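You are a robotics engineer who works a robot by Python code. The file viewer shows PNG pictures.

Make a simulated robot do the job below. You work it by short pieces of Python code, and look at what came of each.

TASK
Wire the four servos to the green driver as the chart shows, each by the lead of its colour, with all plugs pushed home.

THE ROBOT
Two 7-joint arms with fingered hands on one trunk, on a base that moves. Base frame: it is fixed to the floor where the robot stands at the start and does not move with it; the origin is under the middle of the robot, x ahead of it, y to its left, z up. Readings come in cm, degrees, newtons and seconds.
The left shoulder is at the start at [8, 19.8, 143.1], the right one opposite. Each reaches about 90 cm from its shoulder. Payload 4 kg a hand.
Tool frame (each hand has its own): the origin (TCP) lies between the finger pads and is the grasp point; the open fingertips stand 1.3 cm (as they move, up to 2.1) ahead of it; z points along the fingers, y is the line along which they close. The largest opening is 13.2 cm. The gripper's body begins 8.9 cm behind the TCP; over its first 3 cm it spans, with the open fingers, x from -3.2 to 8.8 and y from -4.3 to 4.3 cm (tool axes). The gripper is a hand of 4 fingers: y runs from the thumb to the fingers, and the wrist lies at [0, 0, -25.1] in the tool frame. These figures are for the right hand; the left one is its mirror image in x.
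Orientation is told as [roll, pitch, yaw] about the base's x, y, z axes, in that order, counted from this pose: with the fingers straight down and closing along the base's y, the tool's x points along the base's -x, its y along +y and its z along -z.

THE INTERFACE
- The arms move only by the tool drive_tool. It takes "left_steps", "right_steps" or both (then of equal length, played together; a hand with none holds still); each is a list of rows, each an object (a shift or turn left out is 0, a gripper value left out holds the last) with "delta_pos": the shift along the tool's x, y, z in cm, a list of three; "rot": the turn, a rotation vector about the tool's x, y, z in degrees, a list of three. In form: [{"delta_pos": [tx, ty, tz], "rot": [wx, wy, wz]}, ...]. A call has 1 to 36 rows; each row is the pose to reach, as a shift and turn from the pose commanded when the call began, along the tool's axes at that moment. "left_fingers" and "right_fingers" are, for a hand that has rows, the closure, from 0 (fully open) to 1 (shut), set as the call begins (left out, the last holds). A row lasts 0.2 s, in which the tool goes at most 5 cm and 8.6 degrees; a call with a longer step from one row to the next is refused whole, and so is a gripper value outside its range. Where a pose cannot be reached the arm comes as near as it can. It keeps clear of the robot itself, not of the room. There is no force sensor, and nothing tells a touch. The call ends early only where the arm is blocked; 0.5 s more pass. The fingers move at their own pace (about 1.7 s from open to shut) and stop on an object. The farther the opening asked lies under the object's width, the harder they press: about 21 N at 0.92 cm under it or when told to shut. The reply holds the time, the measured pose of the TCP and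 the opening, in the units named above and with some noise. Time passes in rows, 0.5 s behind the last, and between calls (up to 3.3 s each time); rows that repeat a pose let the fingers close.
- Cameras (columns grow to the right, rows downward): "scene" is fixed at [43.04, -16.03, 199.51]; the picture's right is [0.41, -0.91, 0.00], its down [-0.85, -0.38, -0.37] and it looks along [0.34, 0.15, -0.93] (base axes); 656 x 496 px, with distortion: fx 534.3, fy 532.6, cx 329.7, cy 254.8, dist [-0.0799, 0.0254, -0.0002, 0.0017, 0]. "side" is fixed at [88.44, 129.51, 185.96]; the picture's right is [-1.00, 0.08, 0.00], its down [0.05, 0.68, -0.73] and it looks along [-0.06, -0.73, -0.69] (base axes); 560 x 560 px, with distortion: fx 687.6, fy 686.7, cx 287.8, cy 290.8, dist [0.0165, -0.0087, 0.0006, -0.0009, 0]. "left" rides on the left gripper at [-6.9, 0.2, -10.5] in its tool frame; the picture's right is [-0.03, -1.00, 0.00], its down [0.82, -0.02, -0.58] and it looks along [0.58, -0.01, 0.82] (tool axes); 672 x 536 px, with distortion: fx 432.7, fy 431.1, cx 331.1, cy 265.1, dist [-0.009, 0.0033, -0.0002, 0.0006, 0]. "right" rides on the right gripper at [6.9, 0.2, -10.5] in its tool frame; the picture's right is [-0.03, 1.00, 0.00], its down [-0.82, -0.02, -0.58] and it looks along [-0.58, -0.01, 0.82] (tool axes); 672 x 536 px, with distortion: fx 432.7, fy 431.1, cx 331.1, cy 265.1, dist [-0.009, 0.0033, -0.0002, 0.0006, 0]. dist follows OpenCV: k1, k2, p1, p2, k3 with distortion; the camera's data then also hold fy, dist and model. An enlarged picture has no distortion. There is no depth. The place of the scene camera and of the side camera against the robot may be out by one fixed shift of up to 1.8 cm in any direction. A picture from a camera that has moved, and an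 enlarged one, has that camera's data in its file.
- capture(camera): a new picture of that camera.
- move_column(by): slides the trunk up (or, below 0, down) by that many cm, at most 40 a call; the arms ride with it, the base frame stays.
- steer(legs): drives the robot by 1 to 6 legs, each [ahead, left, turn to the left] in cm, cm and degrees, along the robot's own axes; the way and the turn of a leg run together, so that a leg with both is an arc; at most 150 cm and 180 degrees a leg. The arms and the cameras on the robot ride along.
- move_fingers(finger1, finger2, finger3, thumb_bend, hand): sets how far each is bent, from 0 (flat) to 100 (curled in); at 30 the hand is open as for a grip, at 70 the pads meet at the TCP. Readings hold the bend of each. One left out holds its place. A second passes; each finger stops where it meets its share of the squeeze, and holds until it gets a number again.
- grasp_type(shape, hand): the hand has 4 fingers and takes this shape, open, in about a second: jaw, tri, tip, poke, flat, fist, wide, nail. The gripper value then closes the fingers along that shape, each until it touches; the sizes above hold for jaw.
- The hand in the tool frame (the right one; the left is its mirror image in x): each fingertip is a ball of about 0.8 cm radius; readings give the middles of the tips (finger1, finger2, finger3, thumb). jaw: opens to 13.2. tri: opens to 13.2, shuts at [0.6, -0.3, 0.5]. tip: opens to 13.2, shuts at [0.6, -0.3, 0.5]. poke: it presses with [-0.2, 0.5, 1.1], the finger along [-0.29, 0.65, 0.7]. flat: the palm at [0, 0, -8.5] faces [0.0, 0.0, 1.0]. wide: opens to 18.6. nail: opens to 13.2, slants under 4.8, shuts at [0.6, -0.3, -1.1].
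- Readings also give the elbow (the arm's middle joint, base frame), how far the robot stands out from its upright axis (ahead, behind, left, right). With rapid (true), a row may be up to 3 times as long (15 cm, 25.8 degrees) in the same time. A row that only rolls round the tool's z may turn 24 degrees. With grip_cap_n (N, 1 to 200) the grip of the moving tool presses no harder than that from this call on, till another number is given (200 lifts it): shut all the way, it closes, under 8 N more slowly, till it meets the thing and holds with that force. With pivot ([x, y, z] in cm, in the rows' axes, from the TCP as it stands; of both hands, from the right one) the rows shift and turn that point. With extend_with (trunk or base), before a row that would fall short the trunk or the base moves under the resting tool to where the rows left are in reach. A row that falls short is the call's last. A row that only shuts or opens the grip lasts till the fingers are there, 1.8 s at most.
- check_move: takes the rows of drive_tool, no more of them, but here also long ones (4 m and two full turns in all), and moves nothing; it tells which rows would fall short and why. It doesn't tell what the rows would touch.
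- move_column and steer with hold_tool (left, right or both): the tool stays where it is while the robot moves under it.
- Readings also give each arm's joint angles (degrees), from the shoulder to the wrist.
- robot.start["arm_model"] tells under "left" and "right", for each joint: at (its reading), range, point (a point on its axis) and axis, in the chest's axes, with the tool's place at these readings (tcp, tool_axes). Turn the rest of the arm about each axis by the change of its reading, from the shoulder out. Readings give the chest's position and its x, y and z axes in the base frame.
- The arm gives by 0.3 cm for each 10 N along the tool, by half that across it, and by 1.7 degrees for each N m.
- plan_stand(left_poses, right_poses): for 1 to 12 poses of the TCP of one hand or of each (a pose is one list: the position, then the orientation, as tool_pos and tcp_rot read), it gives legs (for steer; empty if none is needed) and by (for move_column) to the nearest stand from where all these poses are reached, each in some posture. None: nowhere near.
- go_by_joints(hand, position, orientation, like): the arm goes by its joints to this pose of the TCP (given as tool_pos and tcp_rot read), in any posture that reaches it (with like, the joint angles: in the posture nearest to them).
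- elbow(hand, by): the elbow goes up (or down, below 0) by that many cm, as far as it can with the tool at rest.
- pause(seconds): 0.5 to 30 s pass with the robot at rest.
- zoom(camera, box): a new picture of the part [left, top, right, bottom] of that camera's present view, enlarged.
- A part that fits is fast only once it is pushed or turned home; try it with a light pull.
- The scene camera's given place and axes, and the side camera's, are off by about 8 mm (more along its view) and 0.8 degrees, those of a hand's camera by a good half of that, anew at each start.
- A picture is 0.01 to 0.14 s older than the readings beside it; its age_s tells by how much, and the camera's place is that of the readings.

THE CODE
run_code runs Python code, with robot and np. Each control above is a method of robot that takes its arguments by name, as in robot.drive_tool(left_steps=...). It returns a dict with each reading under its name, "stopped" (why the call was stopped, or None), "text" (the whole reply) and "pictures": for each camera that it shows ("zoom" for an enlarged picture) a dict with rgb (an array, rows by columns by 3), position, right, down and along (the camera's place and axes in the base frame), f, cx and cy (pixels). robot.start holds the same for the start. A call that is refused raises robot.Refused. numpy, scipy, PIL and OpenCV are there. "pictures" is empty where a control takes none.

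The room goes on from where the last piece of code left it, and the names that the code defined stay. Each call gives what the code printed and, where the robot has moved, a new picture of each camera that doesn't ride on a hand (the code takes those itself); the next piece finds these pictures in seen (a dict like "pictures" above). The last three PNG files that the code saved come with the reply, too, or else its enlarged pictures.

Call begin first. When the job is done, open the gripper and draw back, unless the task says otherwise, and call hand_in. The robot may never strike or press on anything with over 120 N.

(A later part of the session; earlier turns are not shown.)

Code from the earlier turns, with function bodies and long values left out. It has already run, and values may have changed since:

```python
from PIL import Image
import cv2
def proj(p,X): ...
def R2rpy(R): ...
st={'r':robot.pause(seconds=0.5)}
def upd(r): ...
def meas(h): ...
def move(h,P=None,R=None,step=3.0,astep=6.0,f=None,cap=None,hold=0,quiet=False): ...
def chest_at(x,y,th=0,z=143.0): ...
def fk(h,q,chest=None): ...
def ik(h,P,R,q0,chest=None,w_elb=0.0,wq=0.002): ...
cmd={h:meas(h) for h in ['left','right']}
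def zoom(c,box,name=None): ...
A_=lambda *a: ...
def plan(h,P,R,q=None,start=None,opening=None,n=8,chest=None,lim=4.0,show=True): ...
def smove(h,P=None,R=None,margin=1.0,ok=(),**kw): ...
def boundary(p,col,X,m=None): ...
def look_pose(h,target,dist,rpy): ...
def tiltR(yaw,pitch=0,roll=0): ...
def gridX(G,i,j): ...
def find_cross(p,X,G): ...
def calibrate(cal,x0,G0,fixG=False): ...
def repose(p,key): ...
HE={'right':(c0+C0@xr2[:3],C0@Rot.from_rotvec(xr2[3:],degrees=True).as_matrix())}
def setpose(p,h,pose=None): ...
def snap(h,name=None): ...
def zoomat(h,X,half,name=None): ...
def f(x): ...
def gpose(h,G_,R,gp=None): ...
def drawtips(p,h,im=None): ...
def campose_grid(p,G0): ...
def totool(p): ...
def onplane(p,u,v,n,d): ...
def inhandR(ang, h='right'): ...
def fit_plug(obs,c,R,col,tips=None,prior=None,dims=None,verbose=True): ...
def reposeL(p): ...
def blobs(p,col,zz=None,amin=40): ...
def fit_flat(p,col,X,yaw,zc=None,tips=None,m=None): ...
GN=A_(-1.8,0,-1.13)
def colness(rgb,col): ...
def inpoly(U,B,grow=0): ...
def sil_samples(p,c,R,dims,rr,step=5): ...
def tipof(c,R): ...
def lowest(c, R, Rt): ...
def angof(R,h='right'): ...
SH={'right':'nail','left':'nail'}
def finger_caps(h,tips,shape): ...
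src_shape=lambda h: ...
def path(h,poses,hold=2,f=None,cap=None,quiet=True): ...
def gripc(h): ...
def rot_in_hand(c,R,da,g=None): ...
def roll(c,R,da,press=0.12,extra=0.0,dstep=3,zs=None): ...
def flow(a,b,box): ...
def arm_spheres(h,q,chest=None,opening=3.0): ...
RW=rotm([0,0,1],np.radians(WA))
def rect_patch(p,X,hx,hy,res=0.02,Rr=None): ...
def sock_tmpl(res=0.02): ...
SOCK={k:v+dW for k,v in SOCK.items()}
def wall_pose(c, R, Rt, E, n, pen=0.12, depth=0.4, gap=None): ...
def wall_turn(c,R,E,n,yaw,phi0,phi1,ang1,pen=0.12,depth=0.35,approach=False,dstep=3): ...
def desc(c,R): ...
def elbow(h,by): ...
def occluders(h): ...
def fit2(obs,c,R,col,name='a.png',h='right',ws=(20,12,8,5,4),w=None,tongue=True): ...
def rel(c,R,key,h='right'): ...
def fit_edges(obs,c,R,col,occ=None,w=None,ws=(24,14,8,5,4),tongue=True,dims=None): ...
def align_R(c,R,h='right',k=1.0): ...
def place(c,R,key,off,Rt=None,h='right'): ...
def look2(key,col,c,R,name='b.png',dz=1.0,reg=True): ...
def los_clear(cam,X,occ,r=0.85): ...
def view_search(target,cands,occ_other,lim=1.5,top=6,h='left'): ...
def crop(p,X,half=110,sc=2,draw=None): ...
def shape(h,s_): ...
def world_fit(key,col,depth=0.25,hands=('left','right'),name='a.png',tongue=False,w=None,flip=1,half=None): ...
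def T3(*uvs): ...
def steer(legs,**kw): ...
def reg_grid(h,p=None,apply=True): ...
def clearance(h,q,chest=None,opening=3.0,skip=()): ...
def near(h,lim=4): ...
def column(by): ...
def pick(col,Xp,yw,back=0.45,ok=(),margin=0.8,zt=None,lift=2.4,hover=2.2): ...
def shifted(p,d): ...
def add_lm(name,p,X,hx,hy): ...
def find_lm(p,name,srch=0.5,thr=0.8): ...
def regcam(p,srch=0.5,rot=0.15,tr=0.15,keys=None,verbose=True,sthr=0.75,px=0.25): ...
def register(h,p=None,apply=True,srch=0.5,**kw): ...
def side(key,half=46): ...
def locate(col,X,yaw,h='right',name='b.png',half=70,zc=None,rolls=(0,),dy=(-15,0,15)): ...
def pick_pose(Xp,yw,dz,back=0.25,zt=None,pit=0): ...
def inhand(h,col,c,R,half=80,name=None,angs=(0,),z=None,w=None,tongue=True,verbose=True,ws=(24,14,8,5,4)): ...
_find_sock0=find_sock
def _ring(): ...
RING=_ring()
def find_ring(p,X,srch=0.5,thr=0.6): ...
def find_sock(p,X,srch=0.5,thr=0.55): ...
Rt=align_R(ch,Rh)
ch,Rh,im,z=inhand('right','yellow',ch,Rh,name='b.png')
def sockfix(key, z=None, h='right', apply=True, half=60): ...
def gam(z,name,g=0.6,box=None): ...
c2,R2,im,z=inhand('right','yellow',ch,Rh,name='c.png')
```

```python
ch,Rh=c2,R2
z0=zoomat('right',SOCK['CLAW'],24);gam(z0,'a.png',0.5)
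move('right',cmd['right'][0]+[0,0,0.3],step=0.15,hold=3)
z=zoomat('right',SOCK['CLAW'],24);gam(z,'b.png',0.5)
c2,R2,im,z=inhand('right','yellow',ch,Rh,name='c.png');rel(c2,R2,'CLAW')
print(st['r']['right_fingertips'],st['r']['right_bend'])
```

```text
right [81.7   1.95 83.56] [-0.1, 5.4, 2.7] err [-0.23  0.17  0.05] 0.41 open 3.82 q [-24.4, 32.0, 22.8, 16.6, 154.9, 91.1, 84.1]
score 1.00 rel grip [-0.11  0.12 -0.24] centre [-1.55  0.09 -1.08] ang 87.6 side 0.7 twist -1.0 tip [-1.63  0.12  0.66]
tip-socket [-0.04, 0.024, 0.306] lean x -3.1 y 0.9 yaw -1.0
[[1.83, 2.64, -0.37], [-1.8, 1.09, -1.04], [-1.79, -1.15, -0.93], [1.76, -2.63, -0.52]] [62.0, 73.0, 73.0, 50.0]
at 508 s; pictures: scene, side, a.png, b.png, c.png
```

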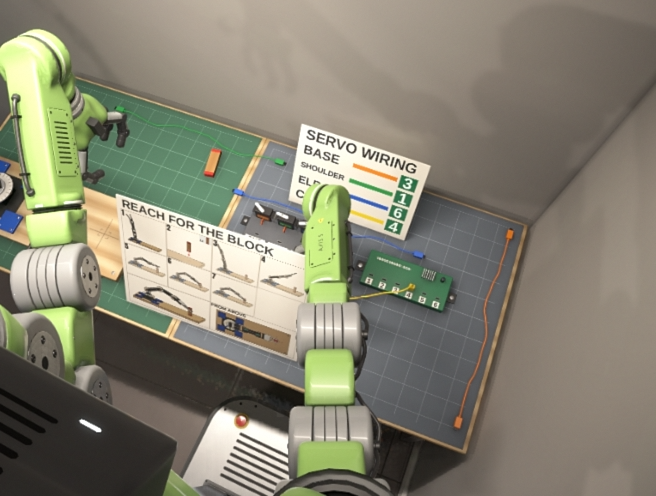

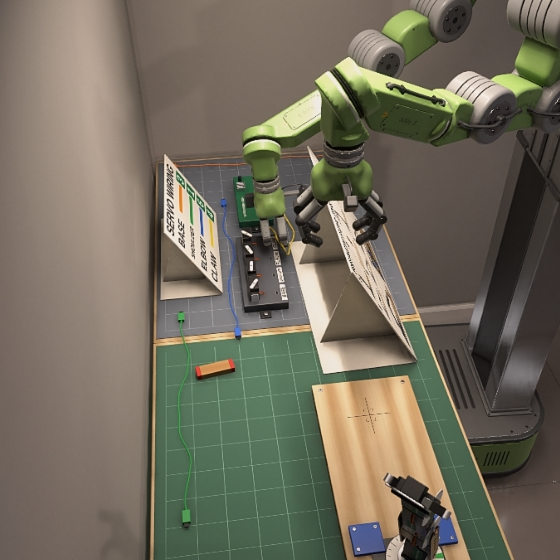

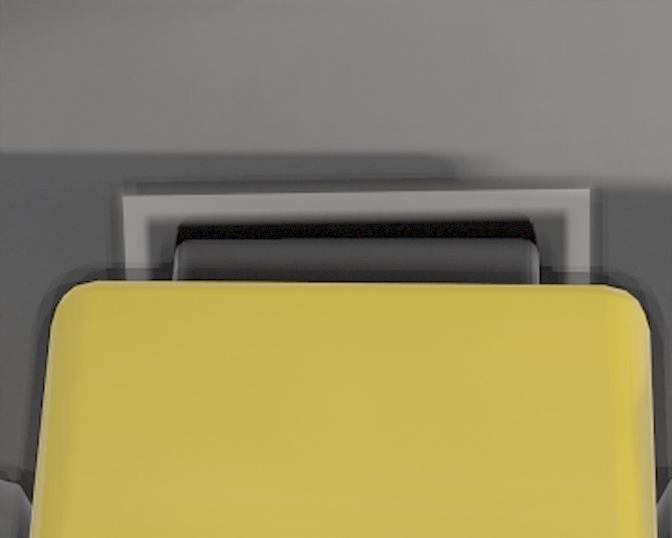

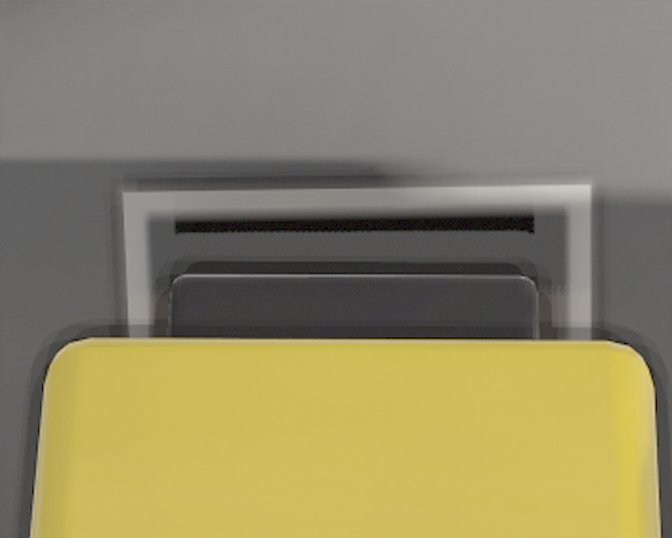

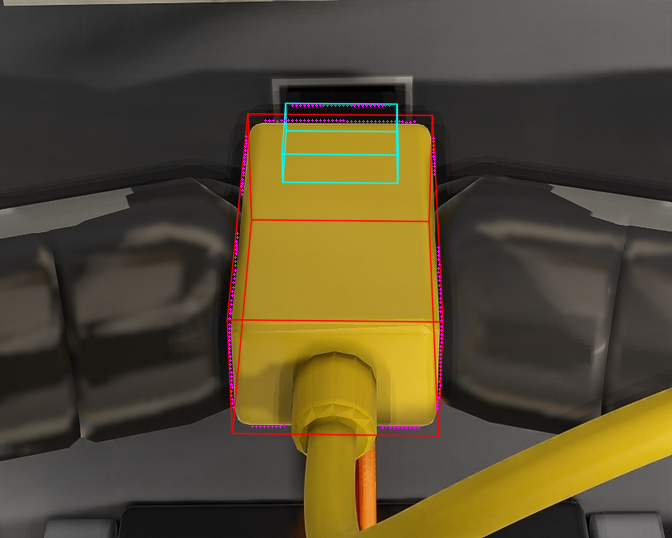

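```python
ch,Rh=c2,R2
tp=rel(ch,Rh,'CLAW')
Rt=align_R(ch,Rh,k=0.5)
move('right',*place(ch,Rh,'CLAW',[tp[0],tp[1],0.28],Rt),step=0.15,hold=2,quiet=True)
move('right',cmd['right'][0]+[0,0,-0.26],step=0.13,hold=2)
z=zoomat('right',SOCK['CLAW'],24);i1=gam(z,'a.png',0.5)
move('right',f=0.97,cap=18,hold=8);print(st['r']['right_fingertips'])
z=zoomat('right',SOCK['CLAW'],24);i2=gam(z,'b.png',0.5)
ch,Rh,im,z=inhand('right','yellow',ch,Rh,name='c.png',tongue=False);rel(ch,Rh,'CLAW')
```

```text
tip-socket [-0.04, 0.024, 0.306] lean x -3.1 y 0.9 yaw -1.0
right [81.62  1.8  83.19] [-0.6, 4.0, 3.5] err [-0.29  0.03  0.01] 0.34 open 3.82 q [-24.9, 29.6, 24.5, 18.0, 154.3, 90.4, 84.4]
right [81.68  1.92 83.22] [-0.5, 4.0, 3.5] err [-0.23  0.15  0.04] 0.25 open 1.04 q [-24.8, 29.9, 24.2, 17.9, 154.4, 90.2, 84.4]
[[1.83, 0.11, -1.71], [-1.8, 1.09, -1.04], [-1.79, -1.15, -0.93], [1.84, -2.17, -1.23]]
score 0.99 rel grip [-0.21  0.15 -0.21] centre [-1.59  0.12 -1.19] ang 89.5 side 0.3 twist -0.8 tip [-1.6   0.13  0.56]
tip-socket [-0.054, 0.038, 0.129] lean x -3.5 y -0.0 yaw -0.2
at 518 s; pictures: scene, side, a.png, b.png, c.png
```

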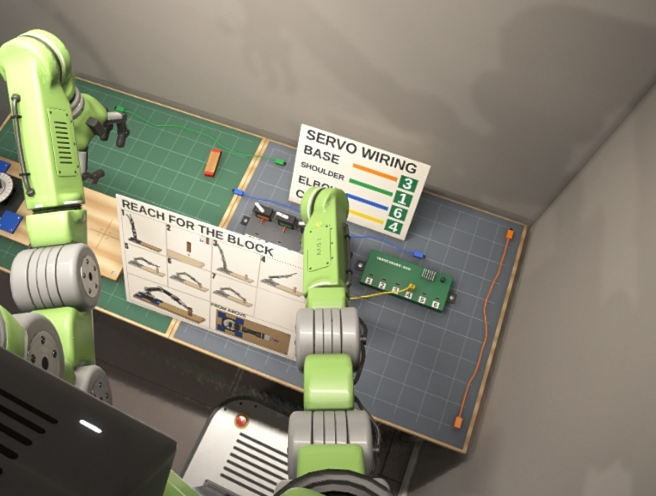

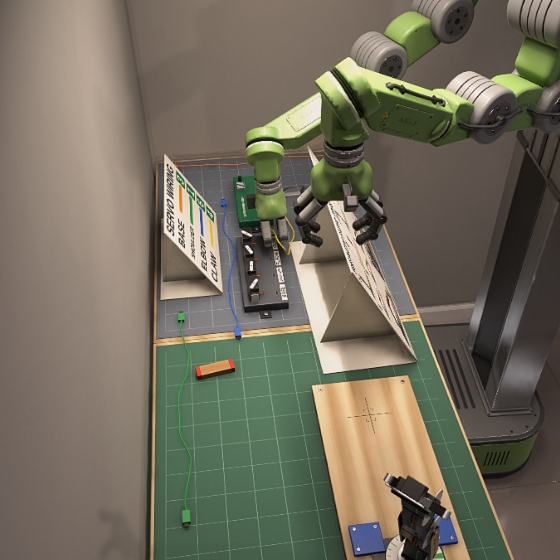

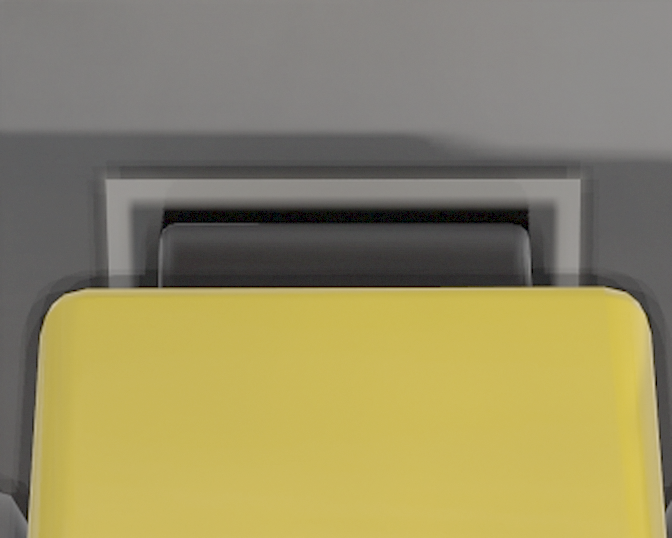

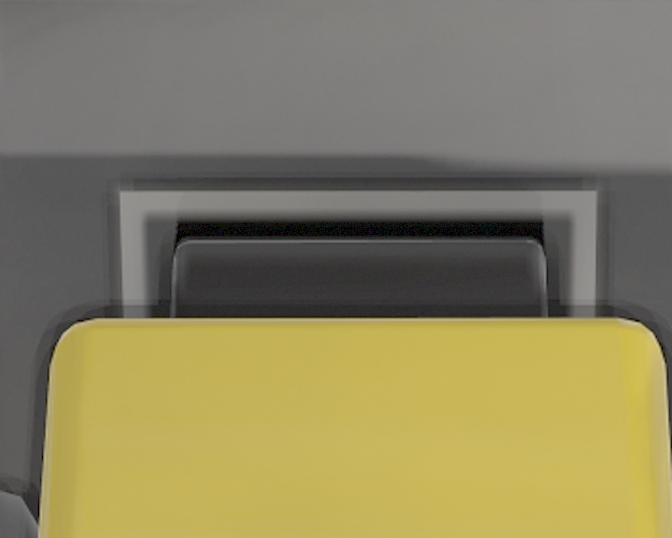

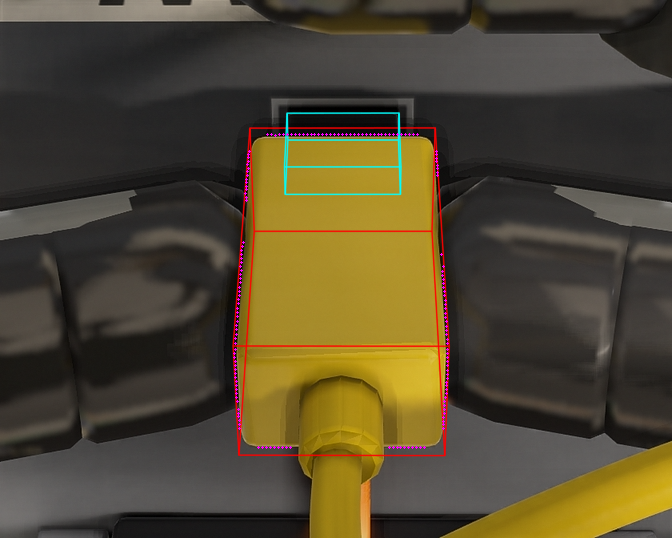

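```python
p=snap('right','a.png')
print(st['r']['right_bend'],st['r']['right_shape'],SH)
tg=SOCK['CLAW']+[0,0,0.3]
cands=[((x,y,z_),yw,pt) for x in (80,83,86,89,92) for y in (14,17,20,23,26) for z_ in (88,90,92,95) for yw in (60,75,90,105,120) for pt in (-20,-10,0,10,20)]
res=view_search(tg,cands,occluders('right'),top=8)
```

```text
[80.0, 72.0, 73.0, 49.0] nail {'right': 'nail', 'left': 'nail'}
own 1.6 other -0.03 [80. 14. 92.] 120 20 cam-target [-8.46 20.26 16.55] clr 1.5 arms 4.7
own 1.1 other -0.05 [80. 14. 90.] 120 10 cam-target [-7.76 19.05 16.1 ] clr 2.4 arms 3.4
own 1.1 other -0.04 [80. 17. 88.] 120 10 cam-target [-7.76 22.05 14.1 ] clr 2.0 arms 4.9
own 2.2 other -0.09 [80. 17. 88.] 120 0 cam-target [-6.93 20.62 15.39] clr 1.7 arms 4.6
own 1.1 other -0.03 [80. 17. 92.] 120 20 cam-target [-8.46 23.26 16.55] clr 1.8 arms 7.0
own 0.7 other -0.06 [80. 17. 90.] 120 10 cam-target [-7.76 22.05 16.1 ] clr 2.7 arms 5.7
own 1.4 other -0.15 [80. 14. 90.] 120 0 cam-target [-6.93 17.62 17.39] clr 2.9 arms 3.1
own 1.2 other -0.11 [80. 14. 92.] 120 10 cam-target [-7.76 19.05 18.1 ] clr 2.7 arms 4.3
at 520 s; pictures: a.png
```

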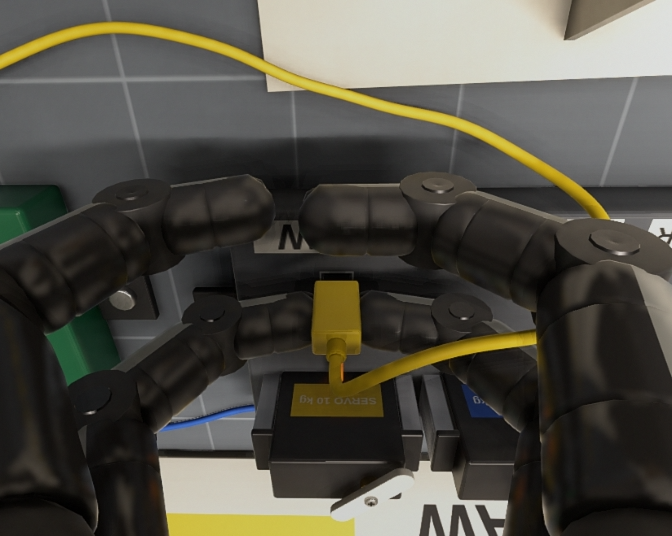

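```python
tg=SOCK['CLAW']+[0,0,0.25]
cands=[((x,y,z_),yw,pt) for x in (80,82,84,86,89,92) for y in (17,20,23,26,29,32) for z_ in (86,88,90) for yw in (75,90,105,120) for pt in (10,20,30,40)]
def view_search2(target,cands,occ_other,lim=1.5,top=6,h='left',nmax=400):
    keep=cmd[h];cmd[h]=(np.zeros(3),np.eye(3));own=occluders(h);cmd[h]=keep;out=[]
    for P,yaw,pit in cands:
        R=tiltR(yaw,pit);P=np.array(P,float);cam=P+R@HE[h][0];C=R@HE[h][1];d=C.T@(target-cam)
        if d[2]<5 or abs(d[0]/d[2])>0.6 or abs(d[1]/d[2])>0.5: continue
        a=los_clear(cam,target,own@R.T+P);b=los_clear(cam,target,occ_other)
        if a>0.5: out.append((min(b,0.4)-0.005*np.linalg.norm(target-cam),a,b,P,yaw,pit,cam))
    out.sort(key=lambda o:-o[0]);res=[];ro=arm_spheres('right',st['r']['right_joint angles']);RP=np.array([s_[0] for s_ in ro]);Rr_=np.array([s_[1] for s_ in ro])
    for o in out[:nmax]:
        q,e=ik(h,o[3],tiltR(o[4],o[5]),st['r'][h+'_joint angles'],w_elb=0.004)
        if e>0.2: continue
        cl=clearance(h,q,opening=st['r'][h+'_opening']);k=min(cl,key=lambda k:cl[k][0]);c=cl[k][0]
        sp=arm_spheres(h,q,opening=st['r'][h+'_opening']);dd=min((np.linalg.norm(RP-s_[0],axis=1)-Rr_-s_[1]).min() for s_ in sp)
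        if c>lim and dd>2.5:
            res.append(o);print('own %.1f other %.2f'%o[1:3],o[3],o[4],o[5],'cam-target',o[6]-target,'clr %.1f %s %s arms %.1f'%(c,k,cl[k][1],dd))
            if len(res)>=top:break
    return res
res=view_search2(tg,cands,occluders('right'),top=8)
```

```text
own 1.1 other -0.04 [80. 17. 88.] 120 10 cam-target [-7.76 22.05 14.15] clr 2.0 servos finger arms 4.9
own 0.7 other -0.03 [80. 17. 90.] 120 10 cam-target [-7.76 22.05 16.15] clr 2.7 card wrist arms 5.7
own 1.8 other -0.13 [92. 20. 90.] 75 10 cam-target [10.44 25.99 16.15] clr 2.2 chart finger arms 11.3
own 0.7 other -0.15 [80. 20. 90.] 120 10 cam-target [-7.76 25.05 16.15] clr 3.0 card wrist arms 8.0
own 2.9 other -0.14 [92. 23. 88.] 75 10 cam-target [10.44 28.99 14.15] clr 1.7 servos finger arms 13.7
own 1.4 other -0.16 [80. 20. 88.] 120 10 cam-target [-7.76 25.05 14.15] clr 1.9 servos finger arms 7.4
own 2.4 other -0.15 [92. 23. 90.] 75 10 cam-target [10.44 28.99 16.15] clr 3.0 chart finger arms 14.1
own 1.8 other -0.18 [82. 32. 86.] 75 20 cam-target [ 0.8  39.35 10.6 ] clr 2.4 card fore arms 20.0
at 520 s; pictures: none, as the robot has not moved
```

```python
tp=rel(ch,Rh,'CLAW')
Rt=align_R(ch,Rh,k=1.0);print(R2rpy(Rt))
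plan('right',*place(ch,Rh,'CLAW',[tp[0],tp[1],tp[2]-1.0],Rt))
move('right',*place(ch,Rh,'CLAW',[tp[0],tp[1],tp[2]+0.03],Rt),astep=1.5,hold=2,quiet=True)
z=zoomat('right',SOCK['CLAW'],24);i1=gam(z,'a.png',0.5)
move('right',cmd['right'][0]+[0,0,-0.3],step=0.1,hold=2)
z=zoomat('right',SOCK['CLAW'],24);i2=gam(z,'b.png',0.5)
ch,Rh,im,z=inhand('right','yellow',ch,Rh,name='c.png',tongue=False);rel(ch,Rh,'CLAW')
```

```text
tip-socket [-0.054, 0.038, 0.129] lean x -3.5 y -0.0 yaw -0.2
[-0.26  0.46  3.66]
plan right ikerr 0.00 [-25.  26.  25.  21. 155.  86.  86.] {'card': (-1.3, 'fore', np.float64(1.0)), 'servos': (2.3, 'finger', np.float64(0.12)), 'plate': (-0.0, 'finger', np.float64(1.0)), 'table': (2.2, 'finger', np.float64(1.0))}
right [81.7   1.96 83.09] [-0.4, 0.3, 3.4] err [-0.18  0.2   0.27] 0.33 open 1.04 q [-25.5, 23.0, 29.2, 22.2, 153.6, 89.0, 86.0]
score 0.98 rel grip [-0.2   0.15 -0.19] centre [-1.61  0.12 -1.19] ang 89.7 side 0.4 twist -1.0 tip [-1.62  0.13  0.56]
tip-socket [-0.043, 0.038, -0.146] lean x -0.1 y 0.1 yaw -0.2
at 526 s; pictures: scene, side, a.png, b.png, c.png
```

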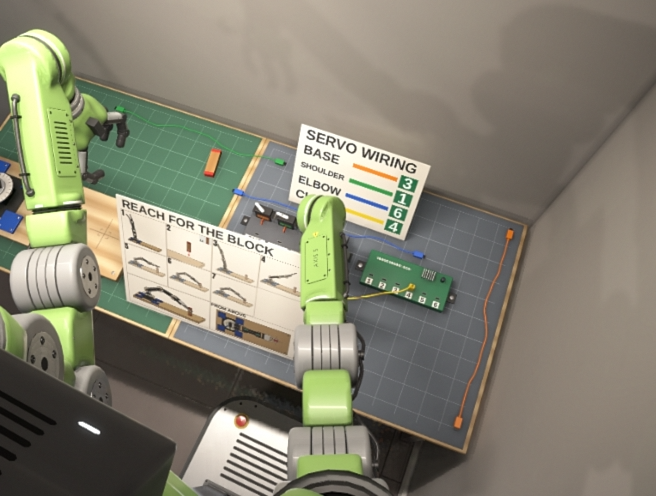

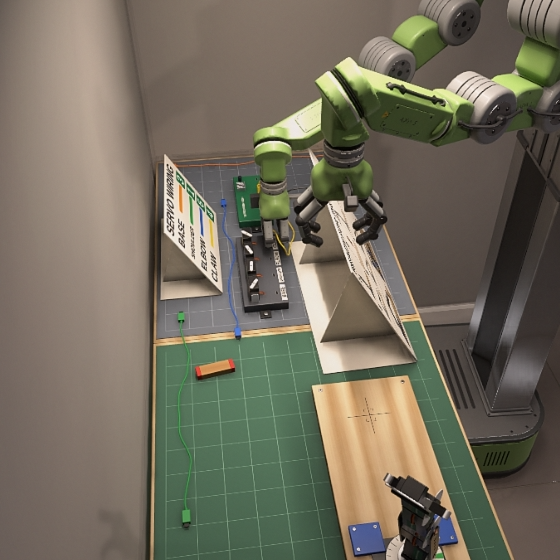

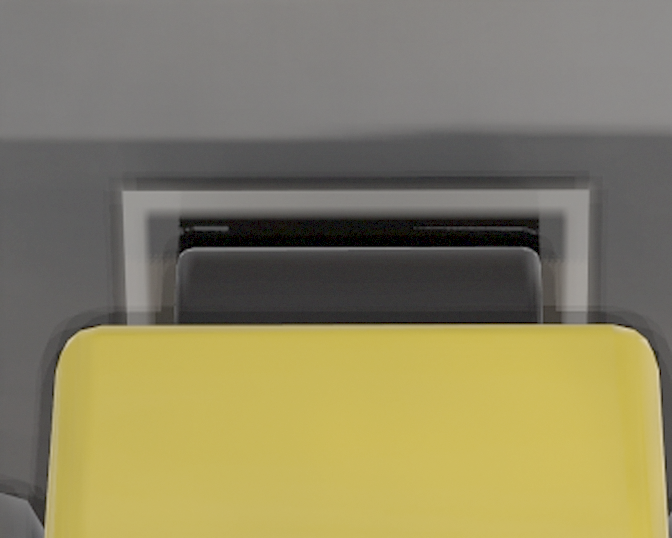

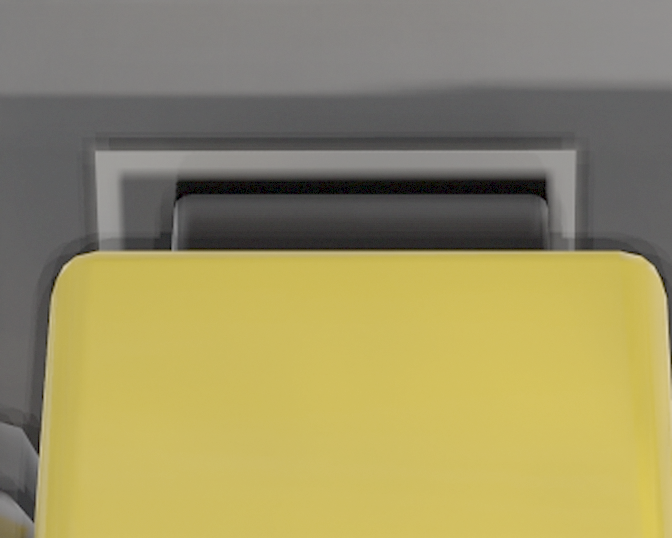

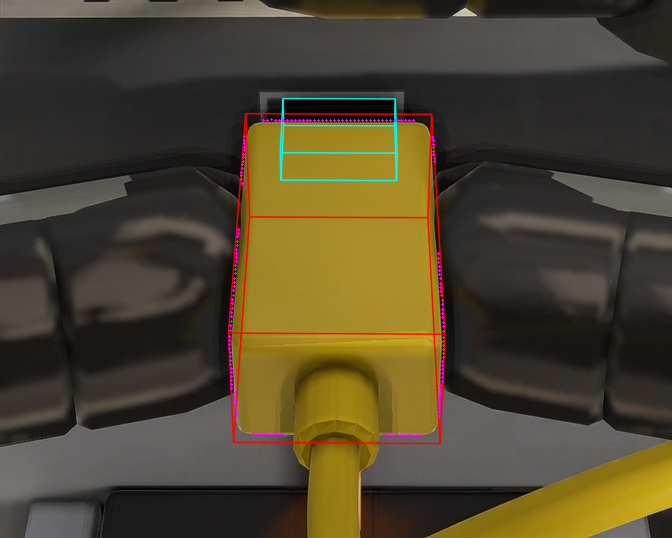

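```python
z=zoom('side',[260,110,340,190],'a.png')
z=zoom('scene',[270,220,390,380],'b.png')
print(near('right'),st['r']['right_elbow'],meas('right')[0]-cmd['right'][0])
for i in range(3):
    upd(robot.pause(seconds=0.5));print(meas('right')[0]-cmd['right'][0])
print(regcam(snap('right'),0.5)[2])
```

```text
{'card': (-0.8, 'fore'), 'servos': (2.9, 'finger'), 'plate': (1.0, 'finger'), 'table': (3.2, 'finger')} [55.89, -10.48, 120.1] [-0.18  0.2   0.27]
[-0.18  0.2   0.26]
[-0.18  0.2   0.26]
[-0.18  0.2   0.26]
register: nothing
Traceback (most recent call last):
  File "code114", line 6, in <module>
    print(regcam(snap('right'),0.5)[2])
          ~~~~~~~~~~~~~~~~~~~~~~~~~^^^
TypeError: 'NoneType' object is not subscriptable
at 531 s; pictures: scene, side, a.png, b.png
```

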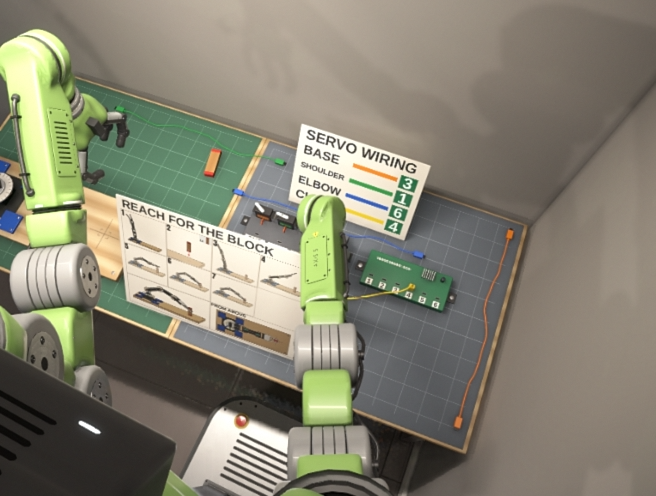

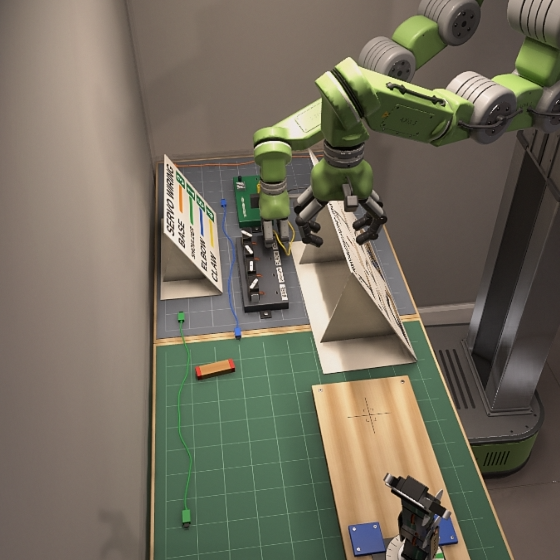

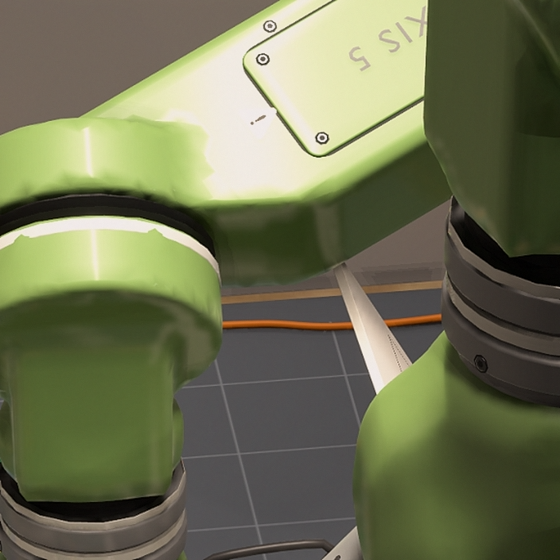

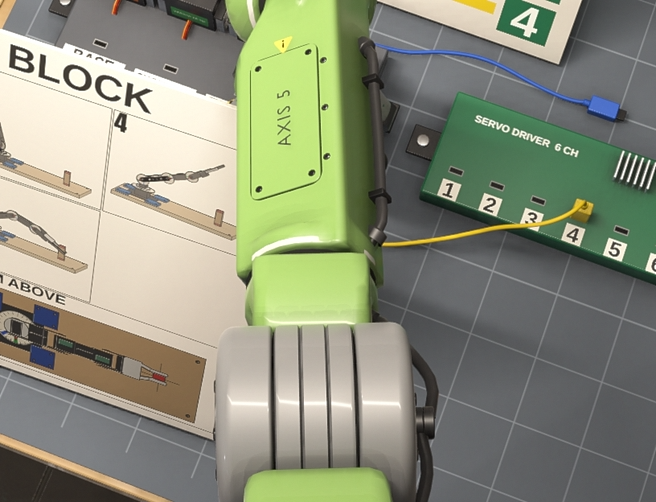

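```python
move('right',cmd['right'][0]+[0,0,1.6],step=0.4,hold=3)
print(near('right'),st['r']['right_elbow'])
z=zoom('side',[260,110,340,190],'a.png')
print([ (j['range']) for j in robot.start['arm_model']['right']['joints']] if 'joints' in robot.start['arm_model']['right'] else robot.start['arm_model']['right'].keys())
```

```text
right [81.67  1.81 84.57] [-0.5, 0.4, 3.4] err [-0.21  0.05  0.15] 0.35 open 1.04 q [-25.5, 20.5, 33.2, 23.4, 152.1, 92.6, 84.5]
{'card': (0.3, 'fore'), 'servos': (2.9, 'finger'), 'plate': (2.4, 'finger')} [55.38, -10.45, 120.15]
dict_keys(['at', 'range', 'point', 'axis', 'slides', 'tcp', 'tool_axes'])
at 535 s; pictures: scene, side, a.png
```

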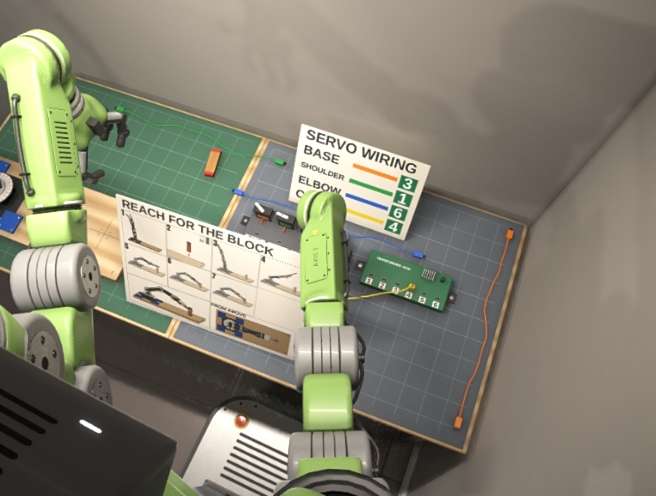

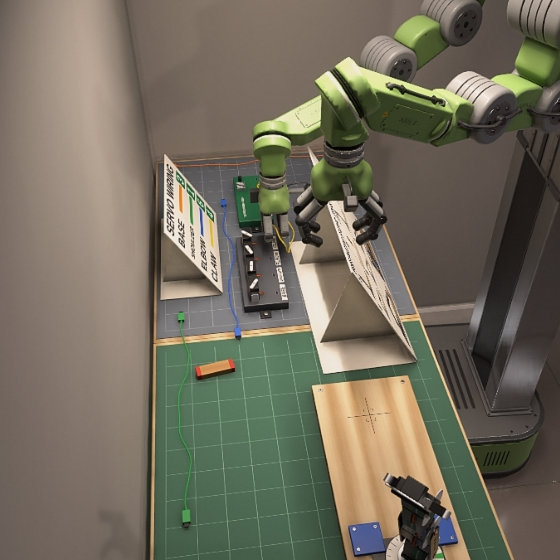

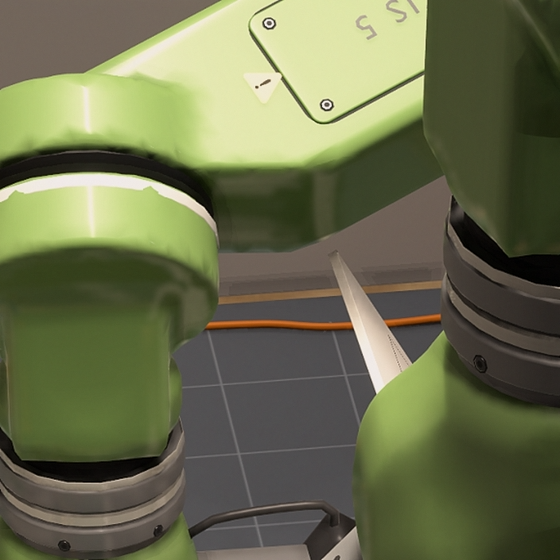

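```python
print(robot.start['arm_model']['right']['range'])
q0=np.array(st['r']['right_joint angles'])
def bestq(P,R,chest=None,q0=None,h='right',ws=(0,0.004,0.02)):
    out=[]
    for w in ws:
        q,e=ik(h,P,R,st['r'][h+'_joint angles'] if q0 is None else q0,chest,w_elb=w,wq=0.0005)
        c=clearance(h,q,chest,2.0);out.append((q,e,c,fk(h,q,chest)[0][3]))
    return out
for pit in (0.5,4,8):
    Rt=tiltR(2.9,pit);P=gpose('right',SOCK['CLAW']+[0,0,0.6],Rt,GN)
    for q,e,c,el in bestq(P,Rt): print(pit,q.round(0),'e %.2f'%e,'card %.1f %s'%c['card'],el)
```

```text
[[-107.0, 107.0], [-66.0, 124.0], [-26.0, 95.0], [2.0, 147.0], [-164.0, 164.0], [-164.0, 164.0], [-172.0, 172.0]]
0.5 [-25.  26.  25.  21. 155.  86.  87.] e 0.00 card -1.5 fore [ 56.69  -9.99 119.89]
0.5 [-25.  28.  33.   3. 159.  77.  90.] e 0.00 card -0.6 fore [ 58.34  -9.21 123.28]
0.5 [-25.  28.  33.   3. 159.  77.  90.] e 0.01 card -0.5 fore [ 58.36  -9.21 123.29]
4 [-25.  33.  18.  18. 156.  87.  86.] e 0.00 card -0.4 fore [ 58.56  -9.41 121.13]
4 [-25.  36.  24.   3. 159.  79.  89.] e 0.00 card 0.4 fore [ 60.12  -8.69 124.06]
4 [-25.  36.  24.   3. 159.  79.  89.] e 0.02 card 0.4 fore [ 60.16  -8.67 124.08]
8 [-24.  46.   3.  16. 158.  87.  85.] e 0.00 card 0.8 fore [ 61.06  -8.61 122.95]
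8 [-24.  60.  -9.   5. 162.  76.  88.] e 0.00 card 2.3 fore [ 63.58  -7.49 126.8 ]
8 [-24.  63. -12.   5. 163.  74.  89.] e 0.07 card 2.4 fore [ 63.8   -7.39 127.23]
at 535 s; pictures: none, as the robot has not moved
```

```python
import time
t0=time.time()
for key in ['CLAW','ELBOW','SHOULDER','BASE']:
    Rt=tiltR(2.9,2);P=gpose('right',SOCK[key]+[0,0,0.6],Rt,GN);out=[]
    for bx in (24,28,32,35,38):
        for by in (-16,-10,-5,0,6,12,18,24):
            by_=by+round(SOCK[key][1]-2)
            chs=chest_at(bx,by_,0,143.3)
            q,e=ik('right',P,Rt,q0,chs,w_elb=0.004,wq=0.0005)
            if e>0.05: continue
            c=clearance('right',q,chs,2.0);out.append((c['card'][0],bx,by_,q.round(0),c['card'][1]))
    out.sort(key=lambda o:-o[0])
    print(key)
    for o in out[:7]: print('  %.1f'%o[0],*o[1:])
print(time.time()-t0)
```

```text
CLAW
  1.5 38 -16 [-46.  45.  12.   3. 161.  72. 112.] fore
  1.3 32 -10 [-37.  60.  -9.   6. 163.  68. 104.] fore
  0.8 24 6 [-17.  60.  -9.   5. 162.  68.  85.] fore
  0.6 35 -10 [-39.  31.  30.   3. 160.  77. 103.] fore
  0.6 38 -10 [-41.  20.  43.   3. 159.  79. 105.] fore
  0.1 32 -5 [-32.  29.  32.   3. 159.  78.  97.] fore
  0.1 38 -5 [-36.   7.  56.   3. 158.  81. 100.] fore
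ELBOW
  0.4 32 -4 [-37.  48.   8.   3. 161.  72. 103.] cam
  0.4 38 -10 [-46.  41.  17.   3. 161.  74. 112.] cam
  0.4 28 1 [-30.  58. -11.  12. 161.  72.  96.] cam
  0.4 24 12 [-17.  47.   9.   3. 161.  72.  84.] fore
  0.4 35 -4 [-39.  29.  32.   3. 159.  77. 103.] fore
  0.2 38 -4 [-41.  18.  45.   3. 159.  80. 105.] fore
  0.1 32 1 [-32.  27.  35.   3. 159.  78.  96.] fore
SHOULDER
  1.2 28 7 [-30.  60.  -9.   5. 163.  68.  98.] fore
  1.1 38 -4 [-46.  38.  21.   3. 161.  75. 111.] fore
  0.8 32 2 [-37.  43.  14.   3. 161.  73. 103.] fore
  0.5 35 2 [-39.  27.  34.   3. 159.  78. 103.] fore
  0.3 24 18 [-17.  43.  15.   3. 160.  74.  83.] fore
  0.3 38 2 [-41.  17.  46.   3. 159.  80. 105.] fore
  0.1 32 7 [-32.  25.  37.   3. 159.  79.  96.] fore
BASE
  1.4 38 1 [-47.  41.  17.   3. 161.  74. 112.] fore
  1.3 28 12 [-31.  59.  -9.   7. 162.  69.  98.] fore
  1.1 32 7 [-37.  46.  10.   3. 161.  72. 104.] fore
  0.7 35 7 [-39.  29.  32.   3. 159.  78. 104.] fore
  0.5 24 23 [-18.  42.  15.   3. 160.  74.  84.] fore
  0.4 38 7 [-42.  18.  45.   3. 159.  80. 106.] fore
  0.3 32 12 [-33.  26.  36.   3. 159.  78.  97.] fore
19.11415696144104
at 535 s; pictures: none, as the robot has not moved
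```

```python
tg=A_(74,-0.8,107.5)
for P in [(80,48,102),(79,50,103),(78,46,104),(80,44,102),(81,40,102)]:
  for pit in (30,38,45):
    R=tiltR(85,pit);cam=np.array(P)+R@HE['left'][0];C=R@HE['left'][1];d=C.T@(tg-cam)
    q,em,b=plan('left',P,R,show=False)
    print(P,pit,'cam',cam,'uv',(d[:2]/d[2]).round(2),'e %.2f'%em,q.round(0),{k:v[:2] for k,v in b.items() if v[0]<4})
```

```text
(80, 48, 102) 30 cam [ 80.77  58.67 107.46] uv [-0.05  0.46] e 0.00 [ 42.  53.  13.  20. 148. 138. -97.] {'card': (3.3, 'finger')}
(80, 48, 102) 38 cam [ 80.82  59.33 105.92] uv [-0.04  0.33] e 0.88 [ 44.  72. -12.  19. 156. 133. -97.] {'card': (3.5, 'finger')}
(80, 48, 102) 45 cam [ 80.86  59.72 104.51] uv [-0.04  0.22] e 2.36 [ 46.  71. -12.  19. 157. 136. -99.] {'card': (3.7, 'finger')}
(79, 50, 103) 30 cam [ 79.77  60.67 108.46] uv [-0.02  0.44] e 0.00 [  44.   57.   10.   19.  147.  139. -100.] {}
(79, 50, 103) 38 cam [ 79.82  61.33 106.92] uv [-0.02  0.31] e 1.11 [  46.   73.  -12.   19.  153.  135. -100.] {}
(79, 50, 103) 45 cam [ 79.86  61.72 105.51] uv [-0.02  0.21] e 2.61 [  47.   72.  -12.   19.  155.  139. -102.] {}
(78, 46, 104) 30 cam [ 78.77  56.67 109.46] uv [-0.01  0.42] e 0.00 [  42.   36.   36.   22.  137.  153. -106.] {'card': (2.6, 'finger')}
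(78, 46, 104) 38 cam [ 78.82  57.33 107.92] uv [-0.01  0.29] e 0.00 [  44.   49.   21.   17.  142.  153. -108.] {'card': (2.9, 'finger')}
(78, 46, 104) 45 cam [ 78.86  57.72 106.51] uv [-0.01  0.19] e 0.25 [  45.   71.  -12.   19.  150.  147. -107.] {'card': (3.1, 'finger')}
(80, 44, 102) 30 cam [ 80.77  54.67 107.46] uv [-0.06  0.46] e 0.00 [ 39.  38.  29.  25. 144. 147. -98.] {'card': (1.9, 'finger')}
(80, 44, 102) 38 cam [ 80.82  55.33 105.92] uv [-0.05  0.33] e 0.00 [  41.   52.   12.   20.  150.  145. -100.] {'card': (2.0, 'finger')}
(80, 44, 102) 45 cam [ 80.86  55.72 104.51] uv [-0.05  0.23] e 0.71 [ 43.  70. -12.  19. 157. 139. -99.] {'card': (2.1, 'finger')}
(81, 40, 102) 30 cam [ 81.77  50.67 107.46] uv [-0.09  0.46] e 0.00 [ 35.  32.  34.  29. 143. 149. -96.] {'card': (2.2, 'finger')}
(81, 40, 102) 38 cam [ 81.82  51.33 105.92] uv [-0.08  0.33] e 0.00 [ 38.  41.  24.  23. 149. 149. -98.] {'card': (2.2, 'finger')}
(81, 40, 102) 45 cam [ 81.86  51.72 104.51] uv [-0.08  0.23] e 0.00 [ 39.  55.   7.  18. 155. 145. -99.] {'card': (2.2, 'finger')}
at 535 s; pictures: none, as the robot has not moved
```

```python
smove('left',(78,50,110),tiltR(88,15),step=3)
smove('left',(78.5,50,103),tiltR(85,32),step=2,hold=4)
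p=snap('left','a.png')
z=zoomat('left',A_(76,0,109),110,'b.png')
for X in [(74,-0.8,106.5),(73.7,3,106.5),(70.2,41.7,106.5)]: print(proj(z,np.array(X)))
```

```text
left [ 78.08  50.23 110.  ] [0.1, 15.0, 88.1] err [0.08 0.23 0.  ] 0.12 open 5.21 q [41.2, 29.2, 57.7, 16.1, 131.4, 148.3, -99.9]
left [ 78.64  50.22 103.01] [0.2, 31.9, 85.0] err [0.14 0.22 0.01] 0.22 open 5.21 q [45.1, 60.2, 9.9, 13.4, 148.3, 137.9, -100.4]
[293.22 220.61]
[278.13 217.82]
[-221.94  130.43]
at 543 s; pictures: scene, side, a.png, b.png
```

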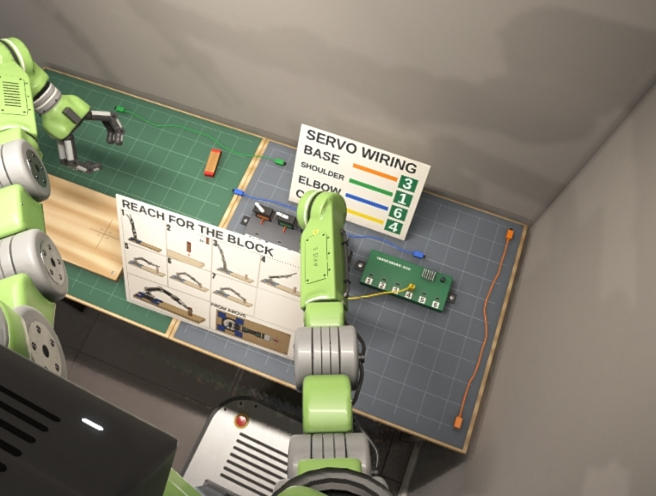

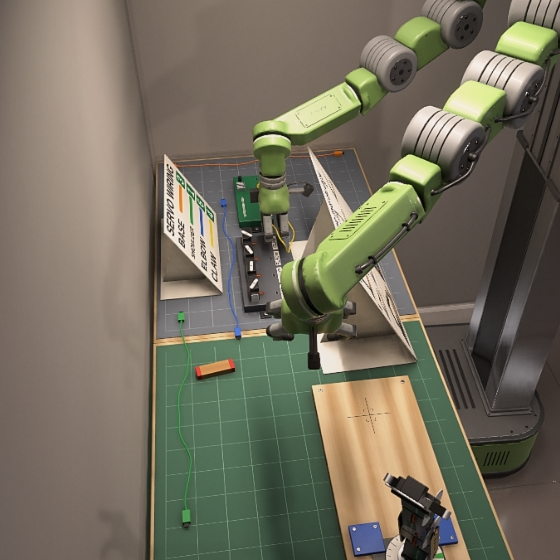

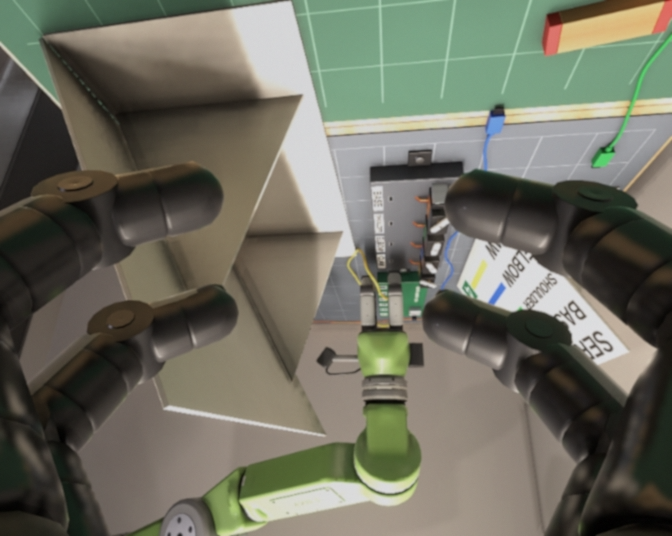

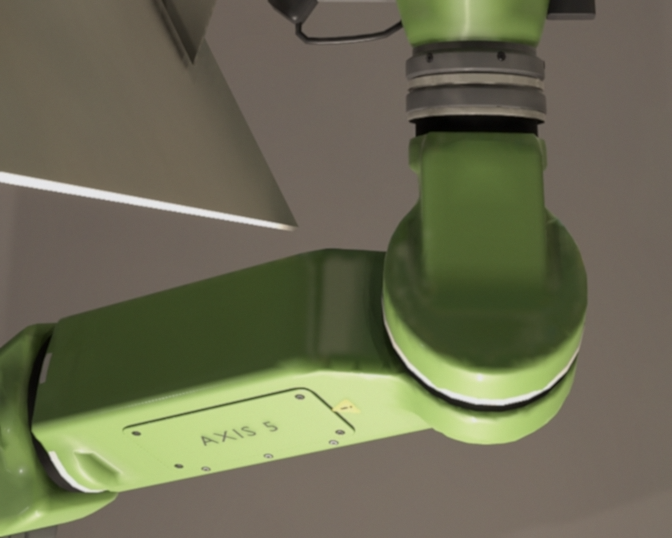

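```python
Rt=tiltR(3.4,5,-0.3)
smove('right',*place(ch,Rh,'CLAW',[0,0,1.5],Rt),astep=2,hold=2,margin=0,ok=('plate','servos'))
elbow('right',4);print(near('right'))
z=zoomat('left',A_(76,0,109),110,'b.png')
p=snap('right','a.png');register('right',p)
ch,Rh,im,z=inhand('right','yellow',ch,Rh,name='c.png');rel(ch,Rh,'CLAW');sockfix('CLAW',apply=False)
for pit in (5,8,11): plan('right',gpose('right',SOCK['CLAW']+[0,0,0.6],tiltR(3,pit),GN),tiltR(3,pit))
```

```text
right [81.69  1.68 84.72] [-0.5, 5.0, 3.4] err [-0.28 -0.06  0.13] 0.2 open 1.04 q [-24.6, 27.9, 30.1, 16.0, 153.0, 94.2, 82.6]
   near {'card': (1.4, 'fore'), 'servos': (2.7, 'finger'), 'plate': (2.4, 'finger')}
elbow [59.01, -9.3, 124.41] [-24.6, 30.9, 32.5, 5.3, 155.8, 87.2, 85.3] [-0.26 -0.04  0.12] chest axes: [[1.0, -0.0003, -0.0031], [0.0003, 1.0, -0.0021], [0.0031, 0.0021, 1.0]]
{'card': (2.3, 'fore'), 'servos': (2.6, 'finger'), 'plate': (2.5, 'finger')}
register: nothing
score 0.92 rel grip [-0.21  0.15 -0.2 ] centre [-1.6   0.12 -1.19] ang 90.1 side 0.4 twist -0.6 tip [-1.6   0.13  0.56]
tip-socket [-0.018, 0.001, 1.507] lean x -5.1 y 0.0 yaw -0.1
rim off 0.001 0.031 score 0.57
plan right ikerr 0.00 [-24.  37.  20.   8. 159.  82.  87.] {'card': (0.5, 'fore', np.float64(1.0)), 'servos': (2.3, 'finger', np.float64(0.62)), 'plate': (-0.2, 'finger', np.float64(1.0)), 'table': (2.0, 'finger', np.float64(1.0))}
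plan right ikerr 0.00 [-24.  48.   4.  11. 159.  83.  86.] {'card': (1.3, 'fore', np.float64(1.0)), 'servos': (2.1, 'finger', np.float64(1.0)), 'plate': (-0.2, 'finger', np.float64(1.0)), 'table': (2.0, 'finger', np.float64(1.0))}
plan right ikerr 0.46 [-23.  56. -12.  19. 159.  86.  84.] {'card': (1.6, 'fore', np.float64(1.0)), 'servos': (2.1, 'finger', np.float64(0.75)), 'plate': (-0.0, 'finger', np.float64(1.0)), 'table': (2.2, 'finger', np.float64(1.0))}
at 550 s; pictures: scene, side, b.png, a.png, c.png
```

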